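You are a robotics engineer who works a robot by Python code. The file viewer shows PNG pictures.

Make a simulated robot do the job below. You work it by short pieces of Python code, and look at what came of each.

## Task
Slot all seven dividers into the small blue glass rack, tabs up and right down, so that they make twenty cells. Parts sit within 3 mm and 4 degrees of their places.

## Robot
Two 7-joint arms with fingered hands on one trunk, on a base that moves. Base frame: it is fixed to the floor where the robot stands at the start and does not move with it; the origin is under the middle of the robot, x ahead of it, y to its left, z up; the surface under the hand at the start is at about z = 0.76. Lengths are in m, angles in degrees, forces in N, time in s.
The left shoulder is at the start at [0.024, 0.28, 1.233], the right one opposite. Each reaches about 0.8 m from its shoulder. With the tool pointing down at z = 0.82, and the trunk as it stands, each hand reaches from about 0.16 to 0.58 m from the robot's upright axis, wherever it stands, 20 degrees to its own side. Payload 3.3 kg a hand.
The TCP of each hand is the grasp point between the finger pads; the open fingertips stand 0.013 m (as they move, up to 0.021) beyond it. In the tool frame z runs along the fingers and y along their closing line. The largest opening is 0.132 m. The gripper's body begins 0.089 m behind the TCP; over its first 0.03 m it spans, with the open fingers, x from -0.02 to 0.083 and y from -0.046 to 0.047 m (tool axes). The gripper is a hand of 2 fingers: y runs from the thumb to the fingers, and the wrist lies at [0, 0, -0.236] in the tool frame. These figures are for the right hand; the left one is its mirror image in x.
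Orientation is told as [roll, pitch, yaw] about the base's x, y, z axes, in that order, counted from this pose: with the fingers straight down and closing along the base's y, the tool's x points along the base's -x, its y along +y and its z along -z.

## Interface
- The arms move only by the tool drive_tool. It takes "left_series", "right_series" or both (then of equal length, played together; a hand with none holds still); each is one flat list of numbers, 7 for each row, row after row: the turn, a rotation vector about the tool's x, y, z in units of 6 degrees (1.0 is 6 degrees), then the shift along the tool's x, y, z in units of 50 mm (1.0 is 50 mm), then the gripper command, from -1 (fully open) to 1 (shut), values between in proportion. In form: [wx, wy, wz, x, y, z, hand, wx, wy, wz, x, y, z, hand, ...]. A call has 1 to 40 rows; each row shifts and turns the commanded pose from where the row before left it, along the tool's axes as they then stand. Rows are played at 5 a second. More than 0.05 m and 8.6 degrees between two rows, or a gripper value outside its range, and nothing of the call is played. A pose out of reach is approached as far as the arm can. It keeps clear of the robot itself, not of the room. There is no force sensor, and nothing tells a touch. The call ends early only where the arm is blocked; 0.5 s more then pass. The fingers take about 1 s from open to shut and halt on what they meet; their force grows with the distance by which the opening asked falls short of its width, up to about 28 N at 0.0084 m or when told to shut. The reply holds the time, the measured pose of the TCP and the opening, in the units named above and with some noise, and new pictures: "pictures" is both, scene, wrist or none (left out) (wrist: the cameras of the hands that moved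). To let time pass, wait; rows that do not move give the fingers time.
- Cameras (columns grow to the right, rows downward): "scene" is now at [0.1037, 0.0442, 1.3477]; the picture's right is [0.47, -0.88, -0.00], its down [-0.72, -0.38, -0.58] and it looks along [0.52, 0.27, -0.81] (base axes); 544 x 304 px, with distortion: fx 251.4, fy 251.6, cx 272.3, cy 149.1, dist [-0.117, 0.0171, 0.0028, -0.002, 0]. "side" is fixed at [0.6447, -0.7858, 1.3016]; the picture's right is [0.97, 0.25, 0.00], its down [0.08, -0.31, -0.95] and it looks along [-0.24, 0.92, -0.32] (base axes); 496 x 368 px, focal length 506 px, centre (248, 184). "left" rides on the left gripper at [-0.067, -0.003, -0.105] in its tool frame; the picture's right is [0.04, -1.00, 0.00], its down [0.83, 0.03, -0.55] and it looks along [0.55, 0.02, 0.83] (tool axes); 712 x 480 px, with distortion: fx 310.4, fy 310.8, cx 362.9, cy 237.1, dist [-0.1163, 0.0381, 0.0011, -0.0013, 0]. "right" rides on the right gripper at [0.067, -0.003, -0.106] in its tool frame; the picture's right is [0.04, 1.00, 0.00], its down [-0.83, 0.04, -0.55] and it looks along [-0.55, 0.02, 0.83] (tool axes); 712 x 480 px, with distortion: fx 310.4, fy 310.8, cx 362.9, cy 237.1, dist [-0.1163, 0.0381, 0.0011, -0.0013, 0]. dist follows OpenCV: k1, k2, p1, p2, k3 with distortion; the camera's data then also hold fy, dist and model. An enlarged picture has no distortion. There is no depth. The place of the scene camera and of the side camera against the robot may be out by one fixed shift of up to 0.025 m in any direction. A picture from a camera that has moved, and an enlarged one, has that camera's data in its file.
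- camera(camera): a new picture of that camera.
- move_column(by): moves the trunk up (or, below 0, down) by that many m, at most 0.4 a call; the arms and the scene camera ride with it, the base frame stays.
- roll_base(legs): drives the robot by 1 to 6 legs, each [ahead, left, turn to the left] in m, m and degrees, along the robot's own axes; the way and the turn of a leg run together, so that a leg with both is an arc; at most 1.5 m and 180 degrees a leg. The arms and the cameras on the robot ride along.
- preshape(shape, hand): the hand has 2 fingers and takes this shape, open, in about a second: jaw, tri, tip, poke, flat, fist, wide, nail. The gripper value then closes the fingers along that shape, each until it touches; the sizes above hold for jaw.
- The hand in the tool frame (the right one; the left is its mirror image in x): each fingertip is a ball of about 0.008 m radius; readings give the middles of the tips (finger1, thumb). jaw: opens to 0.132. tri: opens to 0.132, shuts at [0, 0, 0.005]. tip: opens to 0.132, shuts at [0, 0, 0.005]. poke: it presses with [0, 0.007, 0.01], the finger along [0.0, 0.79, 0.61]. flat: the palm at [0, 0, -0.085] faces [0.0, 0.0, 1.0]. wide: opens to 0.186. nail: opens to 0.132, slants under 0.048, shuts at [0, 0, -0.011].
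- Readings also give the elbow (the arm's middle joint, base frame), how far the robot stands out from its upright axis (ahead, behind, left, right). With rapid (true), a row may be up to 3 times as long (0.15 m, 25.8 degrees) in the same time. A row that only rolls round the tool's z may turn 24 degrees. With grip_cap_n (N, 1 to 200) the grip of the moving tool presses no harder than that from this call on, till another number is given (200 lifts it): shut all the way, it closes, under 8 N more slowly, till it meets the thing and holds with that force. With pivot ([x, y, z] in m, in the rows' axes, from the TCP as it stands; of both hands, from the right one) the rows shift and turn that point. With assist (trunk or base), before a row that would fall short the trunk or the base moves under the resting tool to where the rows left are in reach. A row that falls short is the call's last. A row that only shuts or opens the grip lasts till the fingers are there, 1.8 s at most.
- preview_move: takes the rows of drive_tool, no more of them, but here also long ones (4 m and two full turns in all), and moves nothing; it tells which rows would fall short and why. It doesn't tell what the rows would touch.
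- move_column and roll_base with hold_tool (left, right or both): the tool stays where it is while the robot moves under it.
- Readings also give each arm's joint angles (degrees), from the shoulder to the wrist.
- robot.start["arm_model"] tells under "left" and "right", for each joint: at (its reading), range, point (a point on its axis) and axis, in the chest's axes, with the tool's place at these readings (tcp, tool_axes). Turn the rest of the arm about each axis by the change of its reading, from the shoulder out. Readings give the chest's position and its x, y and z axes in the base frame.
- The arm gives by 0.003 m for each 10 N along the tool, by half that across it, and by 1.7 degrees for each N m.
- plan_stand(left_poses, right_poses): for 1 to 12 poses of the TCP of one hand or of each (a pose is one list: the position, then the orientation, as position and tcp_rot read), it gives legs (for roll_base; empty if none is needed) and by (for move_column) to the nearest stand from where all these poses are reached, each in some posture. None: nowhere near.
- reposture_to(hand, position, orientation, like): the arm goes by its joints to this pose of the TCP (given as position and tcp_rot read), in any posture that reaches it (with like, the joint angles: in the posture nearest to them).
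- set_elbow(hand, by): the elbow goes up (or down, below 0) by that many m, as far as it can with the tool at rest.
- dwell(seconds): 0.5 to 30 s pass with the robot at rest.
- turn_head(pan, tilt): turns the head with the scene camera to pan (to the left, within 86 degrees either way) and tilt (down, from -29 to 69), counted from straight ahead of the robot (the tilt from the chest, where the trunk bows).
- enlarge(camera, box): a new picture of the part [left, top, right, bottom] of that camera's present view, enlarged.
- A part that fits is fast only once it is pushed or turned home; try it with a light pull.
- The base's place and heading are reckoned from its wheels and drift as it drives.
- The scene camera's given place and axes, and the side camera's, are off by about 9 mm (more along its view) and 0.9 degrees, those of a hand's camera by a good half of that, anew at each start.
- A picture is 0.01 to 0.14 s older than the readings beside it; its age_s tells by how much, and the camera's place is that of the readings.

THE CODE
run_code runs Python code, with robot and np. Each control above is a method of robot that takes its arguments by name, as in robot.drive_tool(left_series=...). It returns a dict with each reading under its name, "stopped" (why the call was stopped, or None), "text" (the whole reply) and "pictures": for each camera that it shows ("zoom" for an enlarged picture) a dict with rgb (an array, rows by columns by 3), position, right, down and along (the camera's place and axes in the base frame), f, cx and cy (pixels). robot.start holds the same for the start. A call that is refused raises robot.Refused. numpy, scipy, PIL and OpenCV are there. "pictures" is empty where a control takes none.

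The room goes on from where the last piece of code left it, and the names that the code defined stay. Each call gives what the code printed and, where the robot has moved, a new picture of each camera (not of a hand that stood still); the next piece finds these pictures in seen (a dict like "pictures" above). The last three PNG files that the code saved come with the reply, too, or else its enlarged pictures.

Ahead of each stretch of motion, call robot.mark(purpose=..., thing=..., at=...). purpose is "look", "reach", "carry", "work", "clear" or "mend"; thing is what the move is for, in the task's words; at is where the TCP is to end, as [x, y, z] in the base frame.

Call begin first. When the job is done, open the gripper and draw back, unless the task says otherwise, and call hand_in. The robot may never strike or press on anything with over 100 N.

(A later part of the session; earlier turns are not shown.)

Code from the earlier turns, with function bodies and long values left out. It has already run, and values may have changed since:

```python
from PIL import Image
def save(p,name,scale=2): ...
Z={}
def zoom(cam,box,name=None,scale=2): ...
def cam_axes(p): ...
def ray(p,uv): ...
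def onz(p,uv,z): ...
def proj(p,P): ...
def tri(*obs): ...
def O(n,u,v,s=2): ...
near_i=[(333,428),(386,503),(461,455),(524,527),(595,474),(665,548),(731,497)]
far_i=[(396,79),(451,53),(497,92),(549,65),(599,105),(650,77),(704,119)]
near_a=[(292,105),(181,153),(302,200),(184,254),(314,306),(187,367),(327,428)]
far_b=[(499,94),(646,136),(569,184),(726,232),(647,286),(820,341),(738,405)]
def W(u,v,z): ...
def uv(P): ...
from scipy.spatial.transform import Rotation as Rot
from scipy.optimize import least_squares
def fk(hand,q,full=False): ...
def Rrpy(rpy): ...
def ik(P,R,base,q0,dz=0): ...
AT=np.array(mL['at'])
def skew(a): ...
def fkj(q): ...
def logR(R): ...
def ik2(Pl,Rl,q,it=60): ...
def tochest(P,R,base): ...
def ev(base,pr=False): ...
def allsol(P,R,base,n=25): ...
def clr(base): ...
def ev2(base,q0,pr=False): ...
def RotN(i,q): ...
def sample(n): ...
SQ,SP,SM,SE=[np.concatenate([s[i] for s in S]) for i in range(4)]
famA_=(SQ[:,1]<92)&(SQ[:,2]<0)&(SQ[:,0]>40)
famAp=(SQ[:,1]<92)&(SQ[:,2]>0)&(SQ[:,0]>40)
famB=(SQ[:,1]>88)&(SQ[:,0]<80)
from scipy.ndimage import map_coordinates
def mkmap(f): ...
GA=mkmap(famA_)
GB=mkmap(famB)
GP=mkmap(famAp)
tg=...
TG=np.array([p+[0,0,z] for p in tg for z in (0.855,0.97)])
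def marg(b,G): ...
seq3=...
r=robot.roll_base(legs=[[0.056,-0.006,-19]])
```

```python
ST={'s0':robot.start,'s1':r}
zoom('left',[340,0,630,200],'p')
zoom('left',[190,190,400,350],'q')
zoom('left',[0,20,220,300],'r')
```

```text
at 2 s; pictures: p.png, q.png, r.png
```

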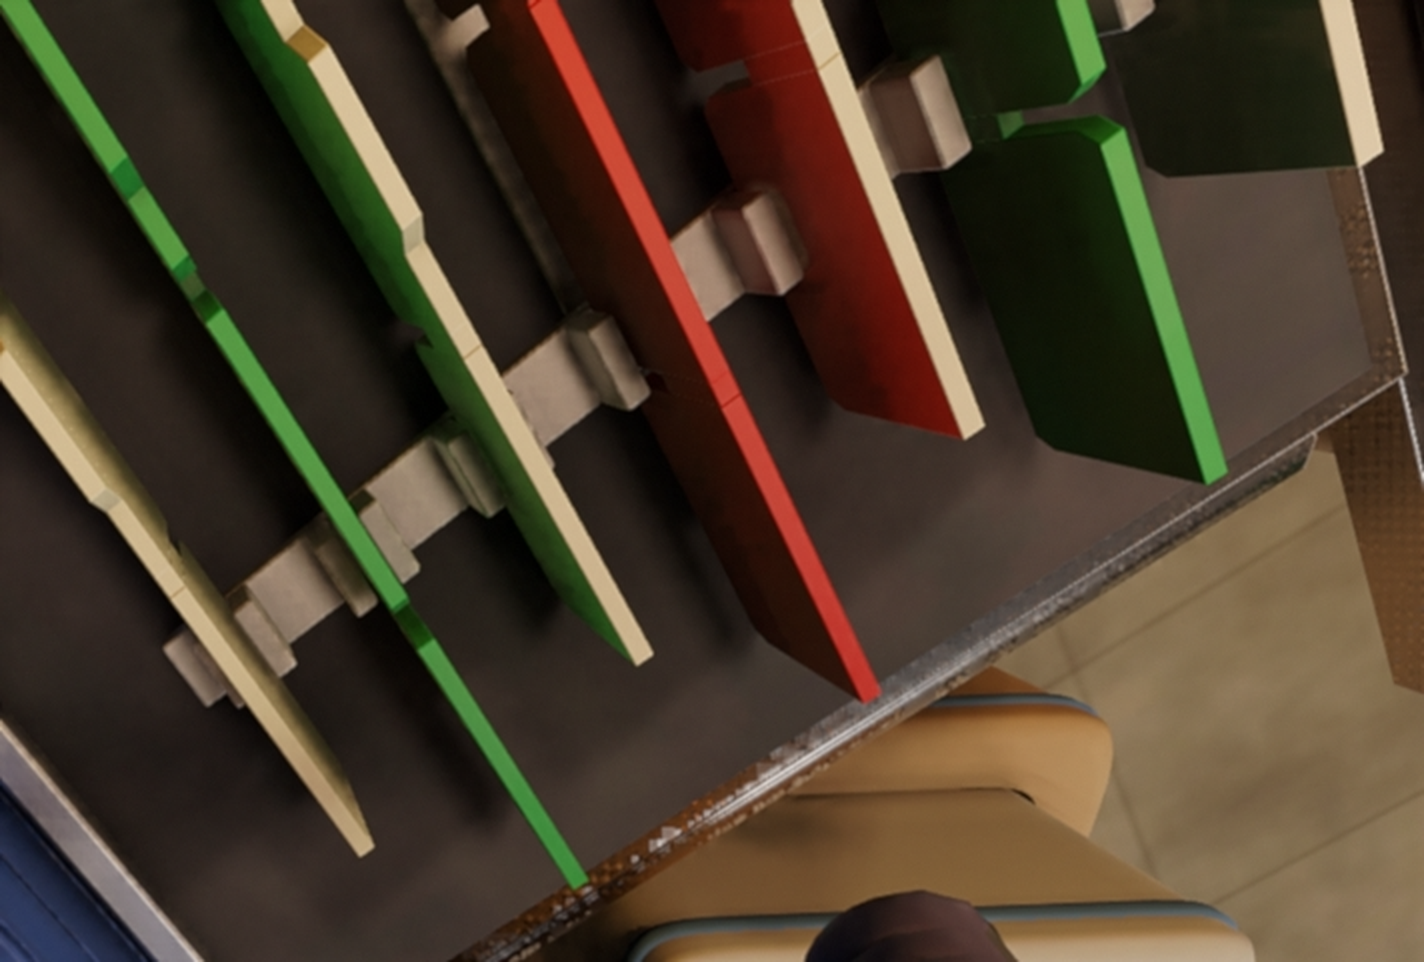

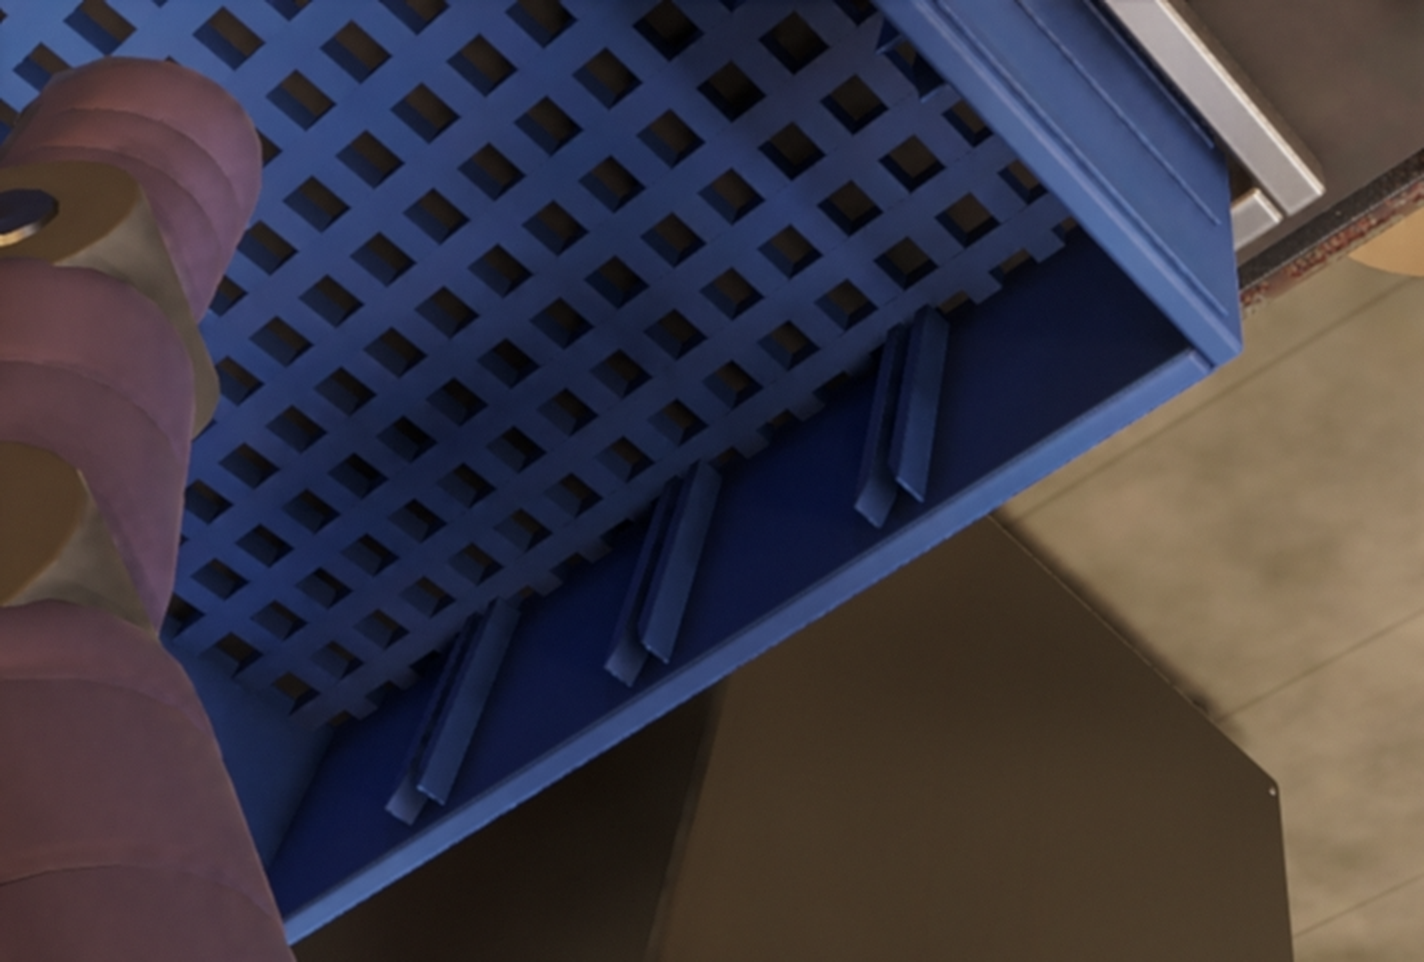

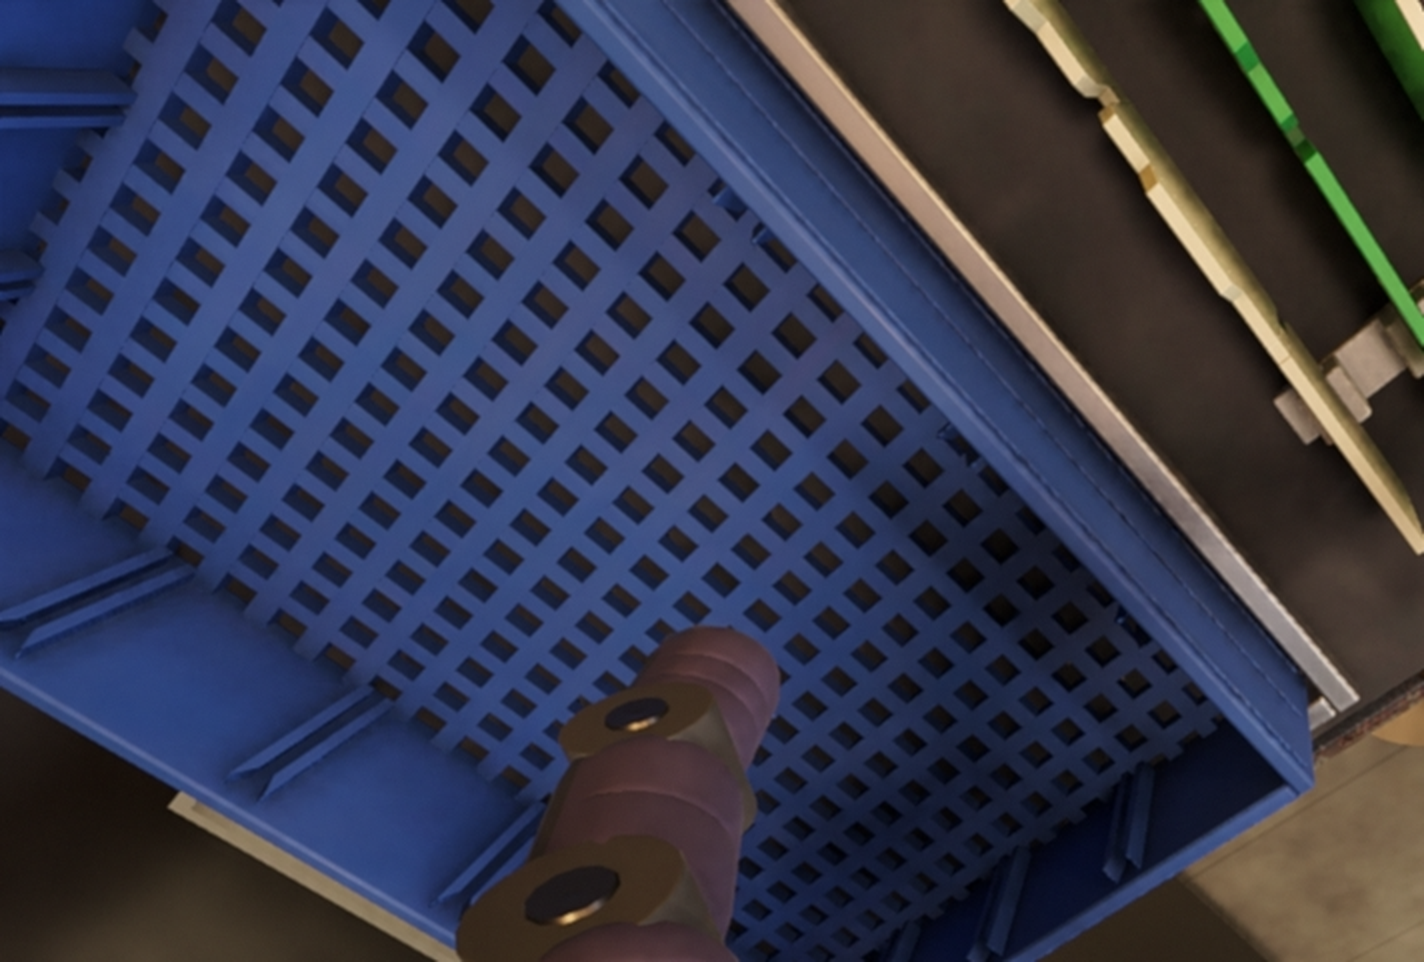

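```python
zoom('scene',[45,65,205,160],'s')
zoom('scene',[195,65,325,210],'t')
zoom('side',[240,85,325,170],'u')
```

```text
at 2 s; pictures: s.png, t.png, u.png
```

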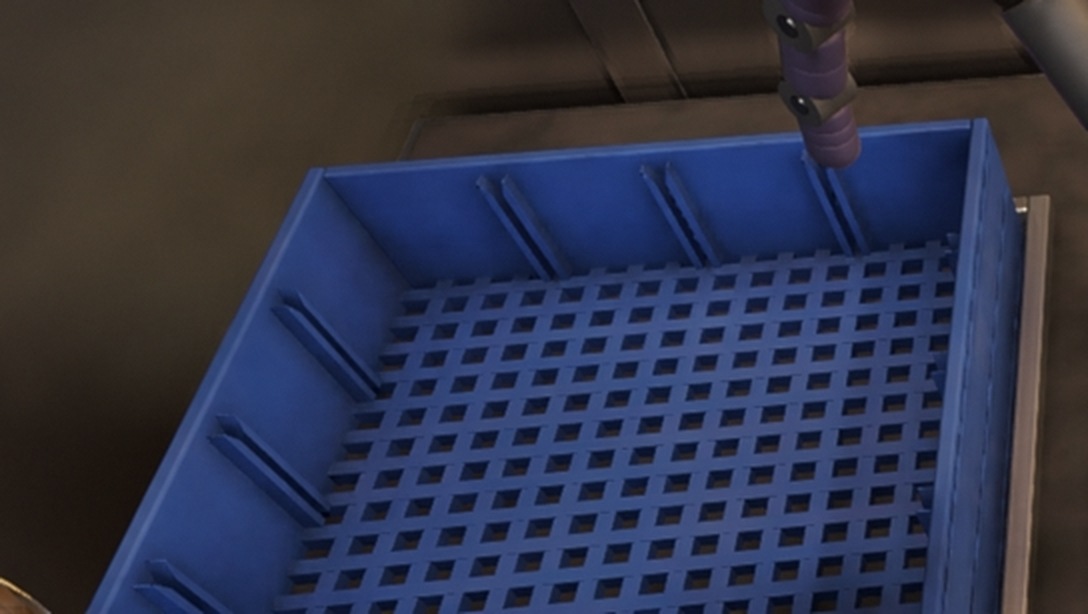

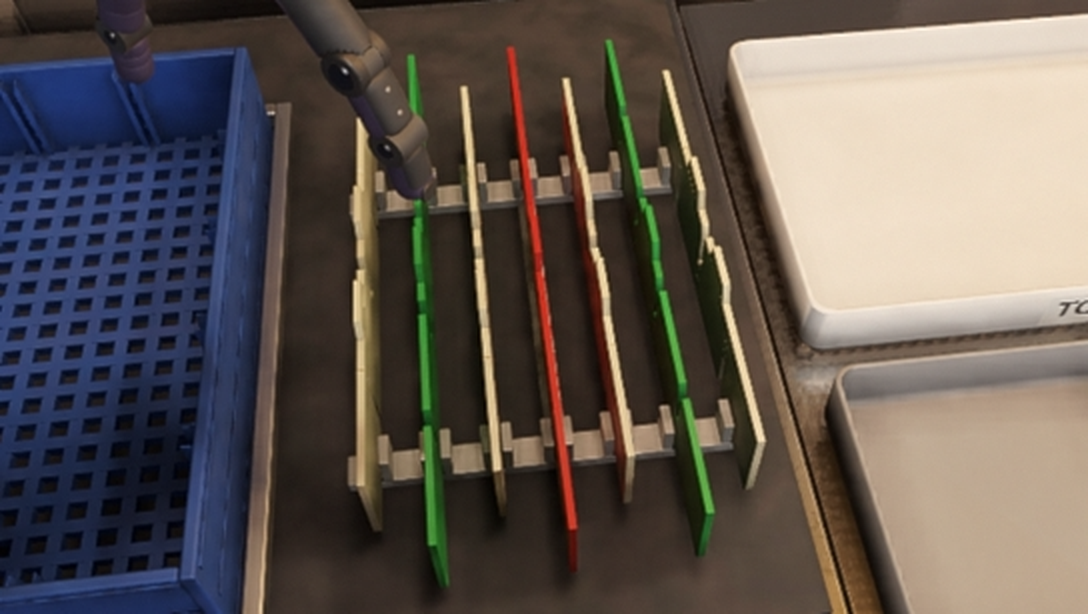

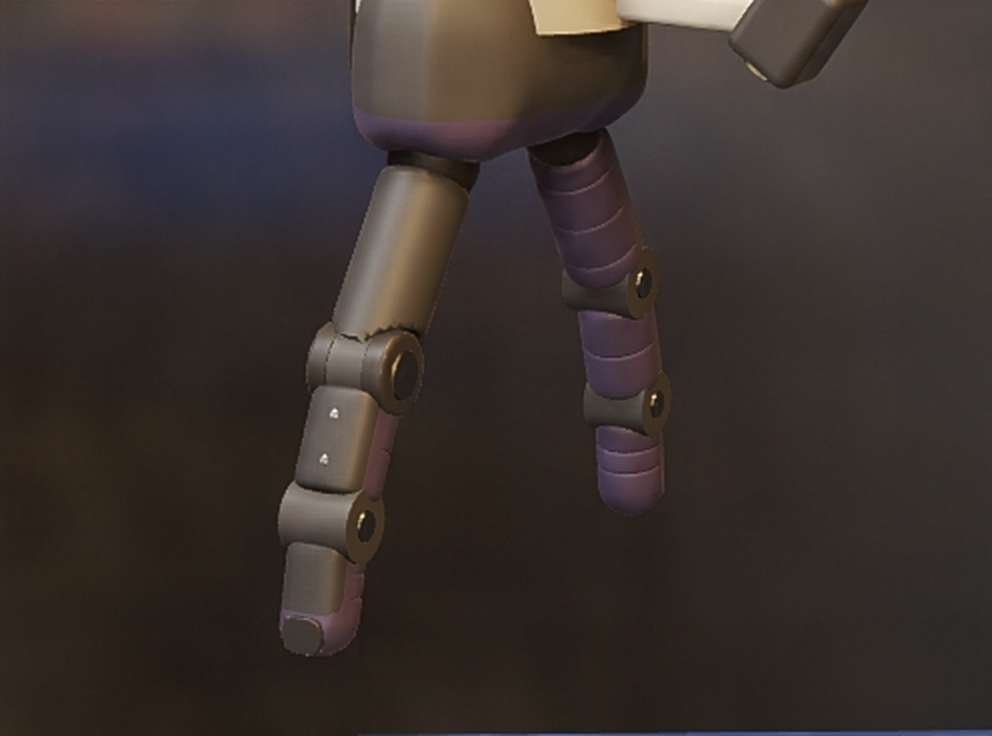

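```python
PR={} # name -> (init, prior sigma or None)
def par(n,v,s=None): PR[n]=(np.atleast_1d(np.array(v,float)),s)
par('rack',[0.47,0.43,0.875,17.25]);par('La',0.2);par('Lb',0.16);par('Ia',0.193);par('Ib',0.155);par('pa',0.077);par('pb',0.077);par('g',0.006);par('d',0.006);par('e',0.007);par('H',0.08);par('rc',0.004)
par('Ll',0.383);par('Ls',0.306);par('zt',0.862)
for i in range(7): par('dv%d'%i,list(W(.579,.034-.0355*i,0)[:2])+[17.25])
par('side',np.zeros(6),[.02]*3+[.015]*3);par('scene',np.zeros(6),[.007]*3+[.012]*3);par('sshift',np.zeros(3),[.014]*3);par('left',np.zeros(6),[.004]*3+[.007]*3);par('odo',np.zeros(3),[.006,.006,.01])
IM={} # image name -> (cam, shot id)
for n in 'abcdeju':IM[n]=('side','side')
for n in 'ghikmn':IM[n]=('scene','s0')
for n in 'st':IM[n]=('scene','s1')
for n in 'fol':IM[n]=('left','s0')
for n in 'pqr':IM[n]=('left','s1')
def Rz(a): c,s=np.cos(a),np.sin(a);return np.array([[c,-s,0],[s,c,0],[0,0,1]])
def expR(w):
    t=np.linalg.norm(w)
    if t<1e-12:return np.eye(3)
    K=skew(w/t);return np.eye(3)+np.sin(t)*K+(1-np.cos(t))*K@K
def campose(X,n):
    cam,sh=IM[n];p=Z[n];R=cam_axes(p).T;u_,s_,v_=np.linalg.svd(R);R=u_@v_;t=np.array(p['position'],float)
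    k='n_%s_%s'%(cam,sh)
    c=X[cam]
    if k in X: c=c+X[k]
    t=t+R@c[:3];R=R@expR(c[3:])
    if cam=='scene':t=t+X['sshift']
    if sh=='s0':
        Q=Rz(X['odo'][2]);R=Q@R;t=Q@t+[X['odo'][0],X['odo'][1],0]
    return R,t
def ccam(X,n):
    R,t=campose(X,n);p=dict(Z[n]);p['position']=t;p['right'],p['down'],p['along']=R.T;return p
def rk(X,a,b,h):
    r=X['rack'];return Rz(np.radians(r[3]))@np.array([a,b,h],float)+r[:3]
def torack(X,P):
    r=X['rack'];return (np.array(P)-r[:3])@Rz(np.radians(r[3]))
def pt(X,s):
    v=lambda k:X[k][0]
    if s[0]=='corner':return rk(X,s[1]*v('La'),s[2]*v('Lb'),0)
    if s[0]=='icorner':return rk(X,s[1]*v('Ia'),s[2]*v('Ib'),0)
    if s[0]=='ga': # end wall sign, index b, rib side, 0 wall/1 end/2 bottom
        return rk(X,s[1]*(v('Ia')-(s[4]>0)*v('e')),s[2]*v('pb')+s[3]*(v('g') if s[4]<2 else v('rc')),-v('d') if s[4]<2 else -v('H'))
    if s[0]=='gb':
        return rk(X,s[2]*v('pa')+s[3]*(v('g') if s[4]<2 else v('rc')),s[1]*(v('Ib')-(s[4]>0)*v('e')),-v('d') if s[4]<2 else -v('H'))
    if s[0]=='dv':
        d=X['dv%d'%s[1]];L=v('Ll') if s[1]%2 else v('Ls');a=np.radians(d[2])
        return np.array([d[0]+s[2]*L/2*np.cos(a),d[1]+s[2]*L/2*np.sin(a),v('zt')])
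    if s[0]=='w':return np.array(s[1],float)
    if s[0]=='f':return s[1](X)
OB=[]
def ob(n,s,u,v,sig=2.0):OB.append((n,s,(u,v),sig))
for n,L in {'o':[(58,702),(35,670),(110,685),(87,651),(413,576),(394,540),(473,555),(455,517),(806,433),(791,392),(872,410),(858,367)],
            'q':[(410,824),(386,808),(443,804),(418,787),(631,686),(604,668),(668,662),(641,644),(880,527),(854,506),(922,502),(896,481)]}.items():
    k=0
    for b in (1,0,-1):
        for sd in (1,-1):
            for e in (0,1): ob(n,('ga',-1,b,sd,e),*L[k]);k+=1
L=[(560,162),(539,162),(569,173),(548,173),(626,239),(604,239),(638,251),(615,251),(700,325),(677,325),(712,338),(688,338)];k=0
for b in (1,0,-1):
    for sd in (1,-1):
        for e in (0,1): ob('e',('ga',1,b,sd,e),*L[k]);k+=1
for n,a,sd,u,v in [('f',-1.5,1,401,443),('f',-1.5,-1,423,474),('f',-.5,1,214,204),('f',-.5,-1,243,246),('r',1.5,-1,14,657),('r',.5,1,226,779),('r',.5,-1,258,800),('r',-.5,1,433,905),
  ('d',-1.5,-1,405,106),('d',-1.5,1,440,106),('d',-.5,-1,627,103),('d',-.5,1,662,102),('d',.5,-1,847,101),('d',.5,1,884,101),('e',.5,-1,54,102),('e',.5,1,90,101),('e',1.5,-1,273,99),('e',1.5,1,309,99),
  ('m',-1.5,-1,389,215),('m',-1.5,1,405,191),('m',-.5,-1,497,61),('m',-.5,1,510,38),('s',1.5,-1,271,309),('s',1.5,1,281,291),('s',.5,-1,207,437),('s',.5,1,218,417),('s',-.5,-1,135,586),('s',-.5,1,148,561)]:
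    ob(n,('gb',1,a,sd,0),u,v)
for n,b,sd,u,v in [('n',0,1,323,155),('n',0,-1,362,164),('n',-1,1,597,190),('n',-1,-1,641,196),('n',1,-1,93,126),('s',1,1,482,175),('s',1,-1,507,174),('s',0,1,645,165),('s',0,-1,669,163)]: ob(n,('ga',1,b,sd,0),u,v)
for n,a,b,u,v in [('s',1,1,311,169),('s',1,-1,987,119),('n',1,-1,934,195),('m',-1,1,239,386),('g',-1,-1,925,388),('d',-1,-1,180,432),('d',-1,1,176,87),('e',1,-1,826,421),('e',1,1,522,76),('t',-1,-1,196,586),('q',-1,-1,1241,350),('o',-1,-1,1335,298)]: ob(n,('corner',a,b),u,v,4)
for n,w,b,sd,u,v in [('o',-1,-1,1,789,307),('o',-1,-1,-1,830,290),('o',-1,0,1,453,434),('o',-1,0,-1,492,420),('n',1,-1,1,611,402),('n',1,-1,-1,641,406),('n',1,0,1,350,367),('n',1,0,-1,380,371)]: ob(n,('ga',w,b,sd,2),u,v,3)
for i,(u,v) in enumerate([(368,852),(580,885),(645,660),(871,698),(975,433),(1217,478),(1371,159)]):ob('p',('dv',i,-1),u,v)
for i,(u,v) in enumerate([(360,483),(432,543),(497,470),(573,529),(631,454),(711,513),(762,440)]):ob('t',('dv',i,-1),u,v)
for i,(u,v) in enumerate([(411,55),(464,87),(511,47),(566,79),(608,40),(666,70)]):ob('t',('dv',i+1,1),u,v)
for i in range(7):
    ob('i',('dv',i,-1),*near_i[i]);ob('i',('dv',i,1),*far_i[i]);ob('a',('dv',i,-1),*near_a[i]);ob('b',('dv',i,1),*far_b[i])
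def tool(r): return np.array(r['left_position']),Rrpy(r['left_tcp_rot'])
P1,R1=tool(ST['s1'])
ob('u',('w',P1+R1@ST['s1']['left_fingertips'][1]),325,622,5);ob('u',('w',P1+R1@ST['s1']['left_fingertips'][0]),631,484,4)
ob('s',('w',P1+R1@ST['s1']['left_fingertips'][0]),835,144,4)
for c in ('left','scene'):
    for s in ('s0','s1'):par('n_%s_%s'%(c,s),np.zeros(6),[.0004]*3+[.0015]*3)
EXTRA=[]
X={}
def solve(pr=True):
    global X,COV,IDX
    names=list(PR);IDX={};k=0
    for n in names:IDX[n]=slice(k,k+len(PR[n][0]));k+=len(PR[n][0])
    x0=np.concatenate([X.get(n,PR[n][0]) for n in names])
    def f(x):
        Y={n:x[IDX[n]] for n in names};cp={n:campose(Y,n) for n in set(o[0] for o in OB)};r=[]
        for n,s,uv_,sig in OB:
            R,t=cp[n];c=(pt(Y,s)-t)@R;p=Z[n]
            r+= [((p['f']*c[0]/c[2]+p['cx'])*2-uv_[0])/sig,((p.get('fy',p['f'])*c[1]/c[2]+p['cy'])*2-uv_[1])/sig]
        for n in names:
            if PR[n][1] is not None:r+=list((Y[n]-PR[n][0])/PR[n][1])
        for e in EXTRA:r+=list(np.atleast_1d(e(Y)))
        return np.array(r)
    s=least_squares(f,x0,x_scale='jac',loss='soft_l1',f_scale=1.5)
    X={n:s.x[IDX[n]] for n in names};COV=np.linalg.pinv(s.jac.T@s.jac);sd=np.sqrt(np.diag(COV))
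    r=s.fun[:2*len(OB)].reshape(-1,2)
    print('rms',np.sqrt((r**2).mean()),'bad',[(OB[i][0],OB[i][1] if OB[i][1][0] not in 'wf' else OB[i][2],np.round(r[i],1).tolist()) for i in np.where(np.abs(r).max(1)>2.5)[0]])
    if pr:
        for n in names:
            if not n.startswith('n_'):print(n,X[n],sd[IDX[n]])
solve()
```

```text
rms 0.4913539502829126 bad []
rack [ 0.4662  0.4438  0.8648 17.2584] [0.0014 0.0027 0.0022 0.3026]
La [0.2013] [0.0022]
Lb [0.1622] [0.0018]
Ia [0.1938] [0.0021]
Ib [0.1542] [0.0017]
pa [0.0777] [0.0009]
pb [0.0775] [0.0008]
g [0.006] [0.0001]
d [0.0051] [0.0006]
e [0.0076] [0.0002]
H [0.0695] [0.0011]
rc [0.0045] [0.0003]
Ll [0.3863] [0.0042]
Ls [0.3088] [0.0034]
zt [0.8537] [0.0022]
dv0 [ 0.5381  0.2143 17.3923] [0.0012 0.0016 0.3665]
dv1 [ 0.5489  0.18   17.2207] [0.0013 0.0016 0.3271]
dv2 [ 0.5595  0.1456 17.2383] [0.0014 0.0017 0.3388]
dv3 [ 0.5703  0.1114 17.2351] [0.0016 0.0019 0.3238]
dv4 [ 0.5809  0.0772 17.2818] [0.0018 0.0022 0.3345]
dv5 [ 0.5918  0.043  17.2497] [0.002  0.0024 0.3196]
dv6 [ 0.6023  0.0087 17.1994] [0.0022 0.0027 0.3331]
side [-0.0043  0.0007  0.0114  0.0003  0.0074 -0.0066] [0.0051 0.0018 0.0116 0.0014 0.0049 0.0019]
scene [-0.0059  0.0072 -0.0025 -0.0045  0.004  -0.0139] [0.0046 0.006  0.0062 0.0024 0.0036 0.0044]
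sshift [-0.0065  0.0077 -0.0063] [0.0043 0.0043 0.0076]
left [ 0.0006  0.0074 -0.0043  0.0046 -0.0013 -0.0012] [0.0016 0.0011 0.0018 0.0026 0.0034 0.0044]
odo [ 0.0007  0.0004 -0.006 ] [0.002  0.0017 0.0019]
at 2 s; pictures: none, as the robot has not moved
```

```python
from PIL import ImageDraw
def shot(cam,box,name,sh,scale=2):
    zoom(cam,box,name,scale);IM[name]=(cam,'side' if cam=='side' else sh)
def overlay(n,lines=(),pts=(),out=None,col=(255,255,0)):
    p=ccam(X,n);im=Image.fromarray(np.asarray(p['rgb']).astype(np.uint8));im=im.resize((im.width*2,im.height*2),Image.LANCZOS);d=ImageDraw.Draw(im)
    for L in lines:
        L=np.array(L)
        if ((L-p['position'])@p['along']).min()<0.01: continue
        d.line([tuple(x) for x in proj(p,L)*2],fill=col,width=1)
    for P in pts:
        u,v=proj(p,P)[0]*2;d.line([(u-5,v),(u+5,v)],fill=(255,0,255));d.line([(u,v-5),(u,v+5)],fill=(255,0,255))
    im.save((out or n+'_ov')+'.png')
def ball(n,c,r=0.008):
    o=ccam(X,n)['position'];a=(c-o)/np.linalg.norm(c-o);e1=np.cross(a,[0.3,0.5,0.1]);e1/=np.linalg.norm(e1);e2=np.cross(a,e1)
    return [c+r*(e1*np.cos(t)+e2*np.sin(t)) for t in np.linspace(0,2*np.pi,40)]
shot('left',[140,170,260,260],'v','s1');shot('left',[480,160,600,250],'w','s1')
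import os
for n in 'vw':os.remove(n+'.png')
for n in 'vwu':
    cs=[P1+R1@t for t in ST['s1']['left_fingertips']]
    overlay(n,[ball(n,c) for c in cs],cs)
```

```text
at 2 s; pictures: v_ov.png, w_ov.png, u_ov.png
```

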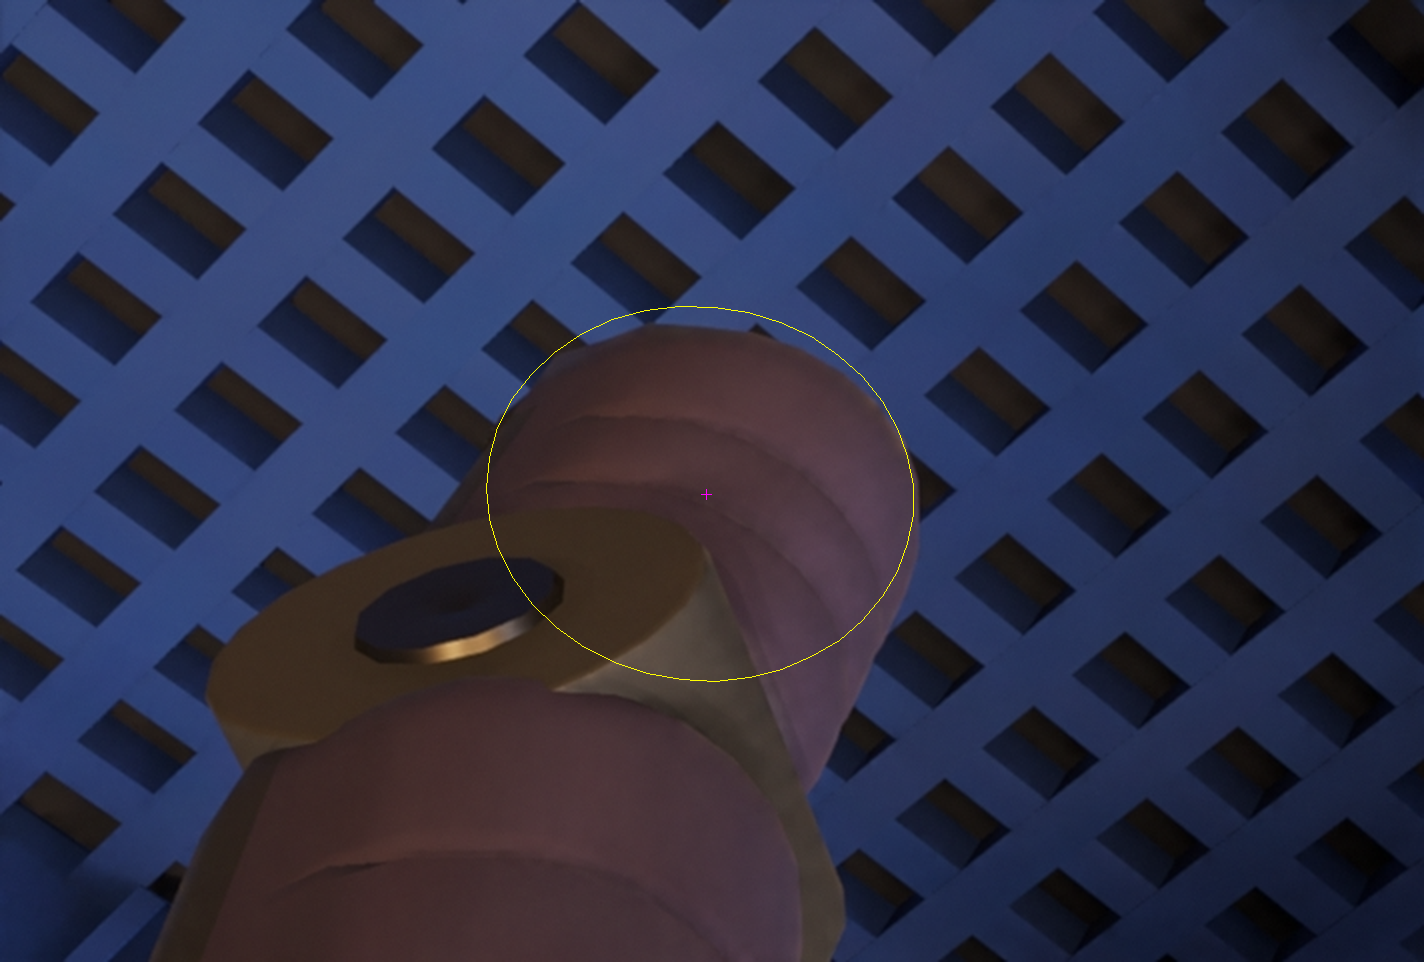

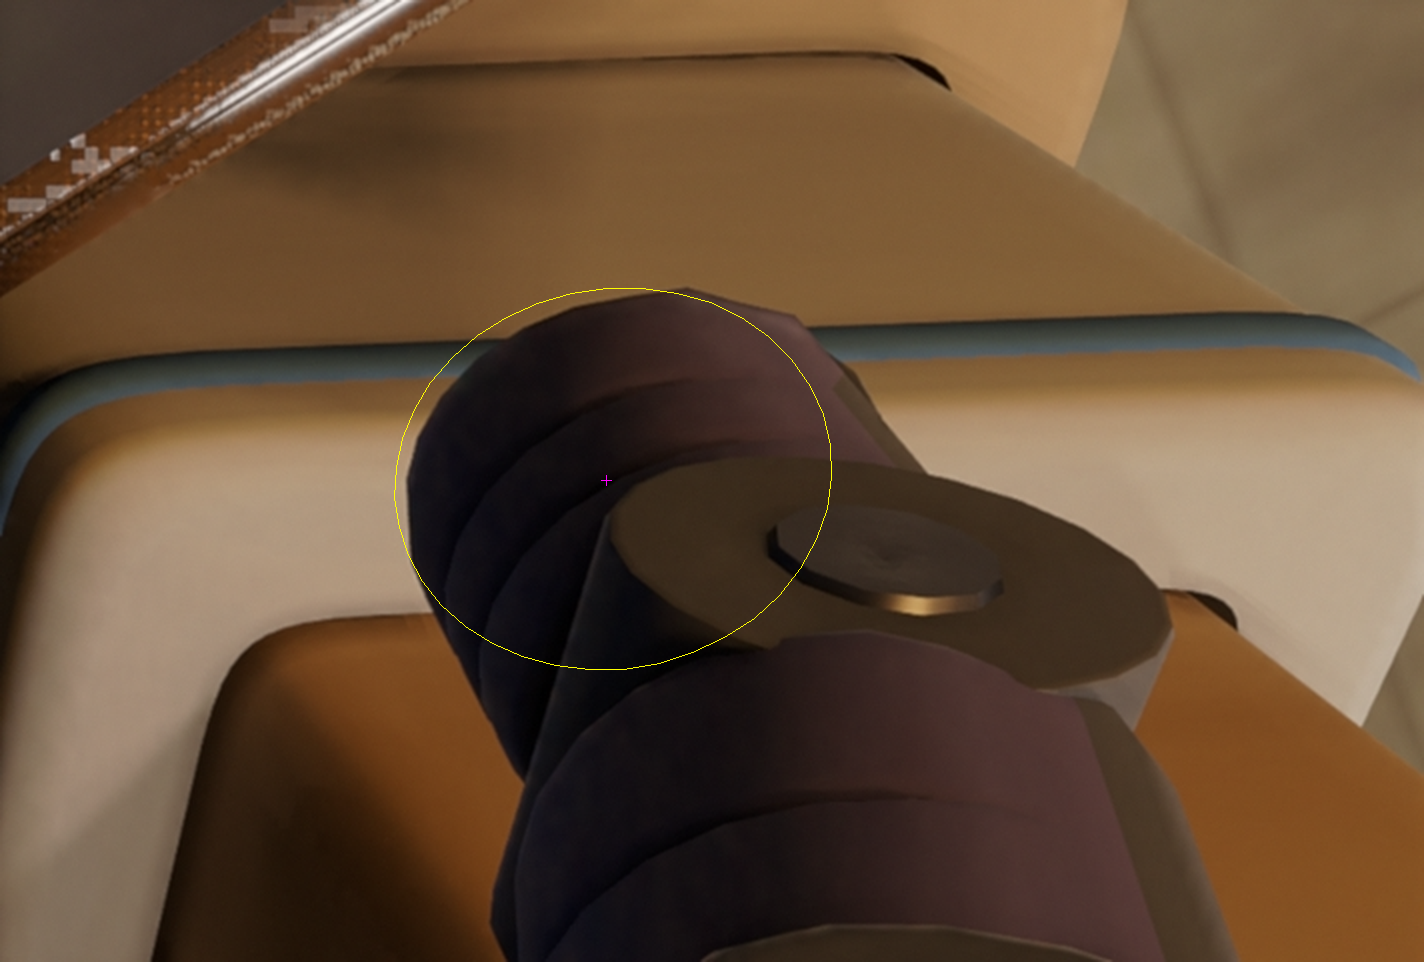

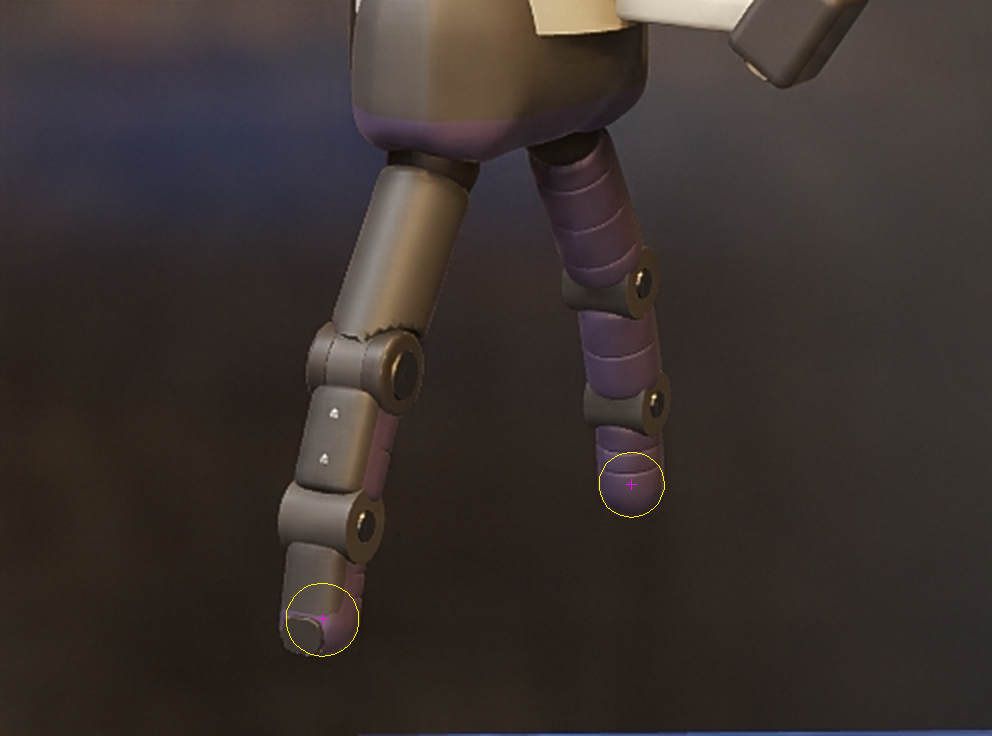

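```python
ob('v',('w',P1+R1@ST['s1']['left_fingertips'][0]),711,508,10);ob('w',('w',P1+R1@ST['s1']['left_fingertips'][1]),619,485,10)
solve()
def onplane(n,u,v,P0,N):
    o,d=ray(ccam(X,n),(u/2,v/2));return o+d*((P0-o)@N)/(d@N)
def dframe(i):
    d=X['dv%d'%i];return np.array([d[0],d[1],X['zt'][0]]),Rz(np.radians(d[2]))
def ondiv(n,u,v,i,off=-0.002):
    c,R=dframe(i);return np.round((onplane(n,u,v,c+R[:,1]*off,R[:,1])-c)@R*1000,1)[[0,2]]
for n,u,v,i,l in [('a',326,430,6,'top near'),('a',326,600,6,'chamf'),('a',338,617,6,'bot'),('c',409,474,6,'tab'),('c',428,423,6,'tabtop'),('c',560,420,6,'tabtop'),('c',578,470,6,'tab'),('c',633,465,6,'slot top'),('c',646,489,6,'slot'),('c',662,489,6,'slot'),('c',679,463,6,'slot top'),('c',648,580,6,'slot bottom'),('c',737,465,6,'tab'),('c',903,463,6,'tab'),('c',315,586,6,'s'),('c',333,586,6,'s'),('c',309,679,6,'s'),('c',298,697,6,'s'),('c',342,695,6,'s'),('b',738,408,6,'topfar'),('b',704,592,6,'bot'),('c',545,394,5,'gtab'),('c',565,347,5,'gtabtop'),('c',688,345,5,'gtabtop'),('c',705,391,5,'gtab'),('a',187,537,5,'gch'),('a',198,551,5,'gbot'),('a',433,365,5,'gs'),('a',441,382,5,'gs'),('a',458,381,5,'gs'),('a',468,364,5,'gs'),('a',487,563,6,'post'),('a',487,668,6,'foot')]:
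    print(l,ondiv(n,u,v,i))
def rows_for(poses,start):
    P,R=start;out=[]
    for Pn,Rn,g in poses:
        out+=list(np.degrees(Rot.from_matrix(R.T@Rn).as_rotvec())/6)+list(R.T@(Pn-P)/0.05)+[g];P,R=Pn,Rn
    return [float(x) for x in out]
def Ry_(yaw): return Rrpy([0,0,yaw])
def dpos(i,a,z): c,R=dframe(i);P=c+R[:,0]*a;P[2]=z;return P
def rpos(a,b,z): P=rk(X,a,b,0);P[2]=z;return P
zu,zd=0.96,0.85
route=[(dpos(1,0,.92),17),(dpos(1,0,zd),17),(dpos(1,0,zu),17),(rpos(0,.0776,zu),17),(rpos(0,.0776,zd),17),(rpos(0,.0776,.92),17),(dpos(5,0,.92),17),(dpos(5,0,zd),17),(dpos(5,0,zu),17),(rpos(0,-.0776,zu),17),(rpos(0,-.0776,zd),17),(rpos(0,-.0776,.92),17),(dpos(0,-.036,.92),17),(dpos(0,-.036,zd),17),(dpos(0,-.036,zu),17),(rpos(.1165,-.036,zu),107),(rpos(.1165,-.036,zd),107),(rpos(.1165,-.036,.92),107),(dpos(6,-.036,.92),17),(dpos(6,-.036,zd),17),(dpos(6,-.036,zu),17),(rpos(-.1165,-.036,zu),107),(rpos(-.1165,-.036,zd),107)]
pv=robot.preview_move(left_series=rows_for([(p,Ry_(y),0.6) for p,y in route],tool(ST['s1'])));print(pv)
```

```text
rms 0.48973147761434205 bad []
rack [ 0.4667  0.4438  0.8648 17.1766] [0.001  0.002  0.0019 0.2038]
La [0.201] [0.0015]
Lb [0.162] [0.0012]
Ia [0.1936] [0.0014]
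Ib [0.1539] [0.0011]
pa [0.0776] [0.0006]
pb [0.0774] [0.0006]
g [0.006] [0.0001]
d [0.0051] [0.0006]
e [0.0076] [0.0002]
H [0.0694] [0.0009]
rc [0.0045] [0.0003]
Ll [0.3859] [0.003]
Ls [0.3085] [0.0024]
zt [0.8537] [0.0018]
dv0 [ 0.5383  0.2144 17.3194] [0.0007 0.0009 0.2909]
dv1 [ 0.549   0.1801 17.1457] [0.0008 0.0008 0.2413]
dv2 [ 0.5595  0.1457 17.164 ] [0.0008 0.0008 0.257 ]
dv3 [ 0.5702  0.1117 17.1595] [0.0009 0.0009 0.2385]
dv4 [ 0.5808  0.0775 17.2056] [0.001  0.001  0.2536]
dv5 [ 0.5916  0.0433 17.1727] [0.0011 0.0012 0.2346]
dv6 [ 0.6021  0.009  17.1197] [0.0012 0.0014 0.2533]
side [-0.0054  0.0006  0.0129  0.0002  0.0087 -0.0062] [0.0035 0.0016 0.0074 0.0013 0.0033 0.0015]
scene [-0.0065  0.0071 -0.0023 -0.0044  0.0048 -0.0129] [0.004  0.0058 0.006  0.0024 0.0029 0.0031]
sshift [-0.0062  0.0081 -0.0068] [0.0043 0.0042 0.0072]
left [ 0.0003  0.0069 -0.004   0.004  -0.002   0.0001] [0.0006 0.0006 0.0006 0.0024 0.0028 0.003 ]
odo [ 0.0011  0.0004 -0.006 ] [0.0014 0.0015 0.0019]
top near [-154.7    0.3]
chamf [-154.2  -54.4]
bot [-150.8  -60.1]
tab [-58.7  -0.4]
tabtop [-54.8  12.9]
tabtop [-23.9  13. ]
tab [-18.9  -0.3]
slot top [-6.   0.8]
slot [-2.5 -5.7]
slot [ 1.3 -5.8]
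slot top [4.9 1.1]
slot bottom [ -0.4 -30.2]
tab [18.7  0.2]
tab [58.1 -0.1]
s [-79.6 -29.9]
s [-75.4 -30. ]
s [-80.2 -55.2]
s [-82.6 -60.1]
s [-72.1 -59.8]
topfar [153.5   0.5]
bot [151.  -59.8]
gtab [-19.8  -0.1]
gtabtop [-15.7  12.6]
gtabtop [14.4 12.5]
gtab [19.5 -0.2]
gch [-193.4  -55.3]
gbot [-190.2  -60.1]
gs [-121.9    0.1]
gs [-119.4   -5.5]
gs [-114.5   -5.3]
gs [-111.7    0.2]
post [-108.7  -43.5]
foot [-107.8  -78.3]
Traceback (most recent call last):
  File "code21", line 21, in <module>
    pv=robot.preview_move(left_series=rows_for([(p,Ry_(y),0.6) for p,y in route],tool(ST['s1'])));print(pv)
Refused: row 23 goes too far
at 2 s; pictures: scene, side
```

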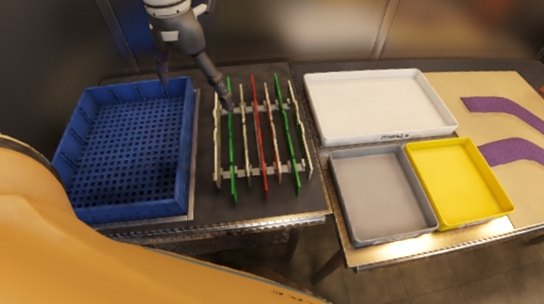

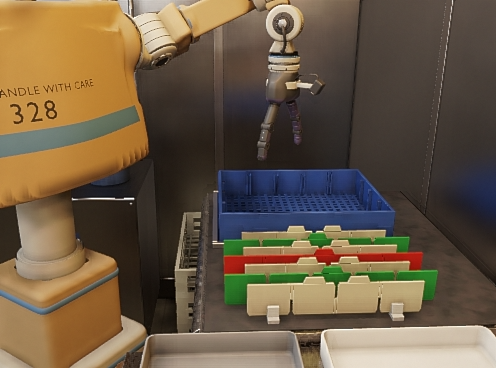

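```python
zu,zd=0.945,0.855
def prev(route,start,dz=0):
    pv=robot.preview_move(left_series=rows_for([(p-[0,0,dz],Ry_(y),0.6) for p,y in route],start));print(pv['text'])
rA=[(dpos(1,0,.92),17),(dpos(1,0,zd),17),(dpos(1,0,zu),17),(rpos(0,.0776,zu),17),(rpos(0,.0776,zd),17),(rpos(0,.0776,.9),17),(dpos(5,0,.9),17),(dpos(5,0,zd),17),(dpos(5,0,zu),17),(rpos(0,-.0776,zu),17),(rpos(0,-.0776,zd),17)]
rB=[(dpos(0,0,.92),17),(dpos(0,0,zd),17),(dpos(0,0,zu),17),(rpos(.1165,0,zu),107),(rpos(.1165,0,zd-.01),107),(rpos(.1165,0,.9),107),(dpos(6,0,.9),17),(dpos(6,0,zd-.01),17),(dpos(6,0,zu),17),(rpos(-.1165,0,zu),107),(rpos(-.1165,0,zd-.01),107)]
for dz in (0,0.04,0.07):
    print('dz',dz);prev(rA,tool(ST['s1']),dz);prev(rB,tool(ST['s1']),dz)
```

```text
dz 0
left hand would fall short: row 4, 5, 6, 7 (row 4: joint 3, 5 at its end (1 is at the shoulder); short by 0.136 m and 0.0 degrees; another posture of the arm reaches the last pose; with assist the robot looks for a place from which the rows are in reach)
left fingertips at the last pose, as now bent (base frame): [[0.466, 0.441, 0.851], [0.51, 0.299, 0.851]]
left hand would fall short: row 10, 11 (row 10: joint 3, 5 at its end (1 is at the shoulder); short by 0.104 m and 20.0 degrees; another posture of the arm reaches the last pose; with assist the robot looks for a place from which the rows are in reach)
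left fingertips at the last pose, as now bent (base frame): [[0.283, 0.388, 0.841], [0.425, 0.432, 0.841]]
dz 0.04
left hand would fall short: row 4, 5 (row 4: joint 3, 5 at its end (1 is at the shoulder); short by 0.094 m and 0.0 degrees; another posture of the arm reaches the last pose; with assist the robot looks for a place from which the rows are in reach)
left fingertips at the last pose, as now bent (base frame): [[0.466, 0.441, 0.811], [0.51, 0.299, 0.811]]
left hand would fall short: row 10, 11 (row 10: joint 3, 5 at its end (1 is at the shoulder); short by 0.082 m and 15.0 degrees; another posture of the arm reaches the last pose; with assist the robot looks for a place from which the rows are in reach)
left fingertips at the last pose, as now bent (base frame): [[0.283, 0.388, 0.801], [0.425, 0.432, 0.801]]
dz 0.07
every row is in reach
left fingertips at the last pose, as now bent (base frame): [[0.466, 0.441, 0.781], [0.51, 0.299, 0.781]]
every row is in reach
left fingertips at the last pose, as now bent (base frame): [[0.283, 0.388, 0.771], [0.425, 0.432, 0.771]]
at 2 s; pictures: scene, side
```

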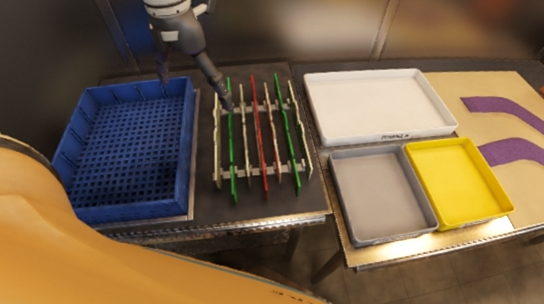

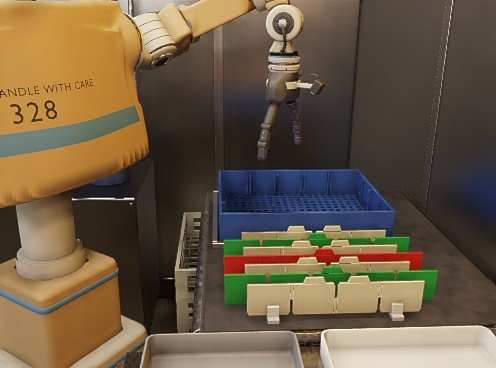

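```python
def prev(route,start,dz=0):
    pv=robot.preview_move(left_series=rows_for([(p-[0,0,dz],Ry_(y),0.6) for p,y in route],start));print('   ',pv['text'].split('\n')[0][:150])
rC=[(dpos(2,0,.92),17),(dpos(2,0,zu),17),(rpos(-.039,0,zu),107),(rpos(-.039,0,zd-.01),107),(rpos(-.039,0,.9),107),(dpos(4,0,.9),17),(dpos(4,0,zd-.01),17),(dpos(4,0,zu),17),(rpos(.039,0,zu),107),(rpos(.039,0,zd-.01),107)]
for dz in (0.055,0.085,0.1,0.115):
    print('dz',dz);prev(rA,tool(ST['s1']),dz);prev(rB,tool(ST['s1']),dz);prev(rC,tool(ST['s1']),dz)
```

```text
dz 0.055
    every row is in reach
    every row is in reach
    every row is in reach
dz 0.085
    every row is in reach
    every row is in reach
    every row is in reach
dz 0.1
    every row is in reach
    left hand would fall short: row 8 (row 8: joint 3 at its end (1 is at the shoulder); short by 0.02 m and 0.0 degrees; another posture of the arm reach
    every row is in reach
dz 0.115
    every row is in reach
    left hand would fall short: row 8 (row 8: joint 3 at its end (1 is at the shoulder); short by 0.037 m and 0.0 degrees; another posture of the arm reac
    every row is in reach
at 2 s; pictures: scene, side
```

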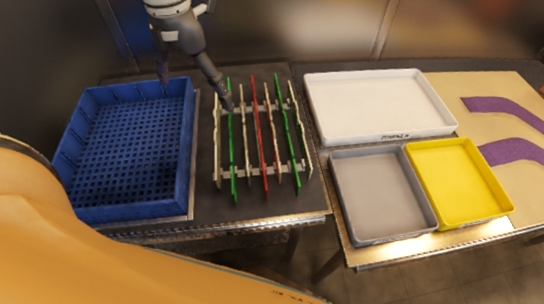

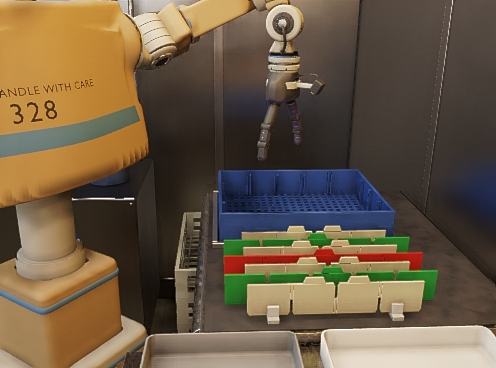

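```python
from scipy.spatial.transform import Slerp
def gw(w): return float(np.clip(1-2*w/0.132,-1,1))
CMD=[None,None,-1.0];LAST=[None]
def path(wps,vmax=0.04,wmax=7.5,acc=0.016,blend=0.0):
    """wps: list of (P,R,g[,blend radius]); smooth rows from the commanded pose"""
    Ps=[CMD[0]]+[w[0] for w in wps];Rs=Rot.from_matrix([CMD[1]]+[w[1] for w in wps]);gs=[CMD[2]]+[w[2] for w in wps]
    rv=(Rs*Rs[0].inv()).as_rotvec()
    Q=np.c_[np.array(Ps),rv*(vmax/np.radians(wmax)),np.array(gs)*1e-4]
    bl=[0]+[(w[3] if len(w)>3 else blend) for w in wps]
    pts=[Q[0]]
    for i in range(1,len(Q)-1):
        a=Q[i]-Q[i-1];b=Q[i+1]-Q[i]
        la,lb=np.linalg.norm(a[:3])+1e-9,np.linalg.norm(b[:3])+1e-9
        ri,ro=(bl[i] if np.ndim(bl[i]) else (bl[i],bl[i]))
        A=Q[i]-a*min(ri/la,0.5 if i>1 else 1);B=Q[i]+b*min(ro/lb,0.5 if i<len(Q)-2 else 1)
        for t in np.linspace(0,1,15):pts.append((1-t)**2*A+2*t*(1-t)*Q[i]+t*t*B)
    pts.append(Q[-1]);pts=np.array(pts)
    d=np.diff(pts,axis=0);ds=np.maximum(np.linalg.norm(d[:,:3],axis=1),np.linalg.norm(d[:,3:6],axis=1))+1e-9;s=np.r_[0,np.cumsum(ds)];L=s[-1]
    n=1
    while True:
        k=np.arange(n);v=np.minimum(vmax,acc*np.minimum(k+0.7,n-k-0.3))
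        if v.sum()>=L:break
        n+=1
    ss=np.cumsum(v)/v.sum()*L;out=[]
    for x in ss:
        q=np.array([np.interp(x,s,pts[:,j]) for j in range(7)])
        out.append((q[:3],(Rot.from_rotvec(q[3:6]/(vmax/np.radians(wmax)))*Rs[0]).as_matrix(),float(np.clip(q[6]/1e-4,-1,1))))
    return out
def play(poses,**kw):
    r=robot.drive_tool(left_series=rows_for(poses,CMD[:2]),**kw)
    CMD[:]=list(poses[-1]);LAST[0]=r
    P,R=tool(r)
    print('t',r['clock'],'rows',len(poses),'stopped',r['stopped'],'pos',P,'err mm',np.round((P-CMD[0])*1000,1),'rot',r['left_tcp_rot'],'rot err',np.round(np.degrees(logR(R@CMD[1].T)),2),'w',r['left_gripper_width'],r['left_fingertips'],'q',r['left_joint angles'])
    if r['stopped'] or 'short' in r['text']: print(r['text'])
    return r
robot.mark(purpose='reach',thing='green divider',at=[float(x) for x in dpos(1,0,0.8565)])
r=robot.move_column(by=0.07,hold_tool='left');print(r['text'])
CMD[0],CMD[1]=tool(r)
r=play(path([(dpos(1,0,0.93),Ry_(17.15),gw(0.022),(0.04,0.02)),(dpos(1,0,0.89),Ry_(17.15),gw(0.022))]))
ST['s2']=r
```

```text
clock: 3.5
left_position: [0.4642, 0.1999, 1.0373]
left_tcp_rot: [0.0, 0.1, -18.5]
left_gripper_width: 0.132
left_shape: jaw
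left_fingertips: [[0.0003, 0.074, 0.0045], [-0.0001, -0.074, 0.0044]]
left_joint angles: [119.3, 52.3, -117.8, 124.4, -76.7, 11.7, -110.8]
left_elbow: [0.4006, 0.3896, 1.3843]
right_position: [0.257, -0.5174, 1.127]
right_tcp_rot: [0.1, 0.0, -18.4]
right_gripper_width: 0.1321
right_shape: jaw
right_fingertips: [[-0.0004, 0.0741, 0.0047], [0.0, -0.0735, 0.0049]]
right_joint angles: [-26.5, 138.7, 21.6, 109.0, -60.0, 34.4, 49.6]
right_elbow: [0.0448, -0.5001, 1.4923]
trunk travel left (down, up): [-0.584, 0.177]
robot x, y, heading: [0.0542, -0.0169, -18.6]
stands out: [0.413, 0.311, 0.565, 0.54]
chest position: [0.0578, -0.0177, 1.2993]
chest axes: [[0.948, -0.3181, -0.0099], [0.3181, 0.9481, 0.0001], [0.0093, -0.0032, 1.0]]
head pan, tilt: [27.8, 54.1]
t 6.2 rows 8 stopped None pos [0.547  0.1793 0.8938] err mm [-2.  -0.8  3.8] rot [-0.1, 0.1, 17.2] rot err [-0.13  0.07  0.05] w 0.0206 [[0.0001, 0.0179, 0.0064], [-0.0001, -0.019, 0.0047]] q [93.1, 39.5, -121.8, 88.3, -59.8, 2.9, -95.3]
at 6 s; pictures: scene, right, left, side
```

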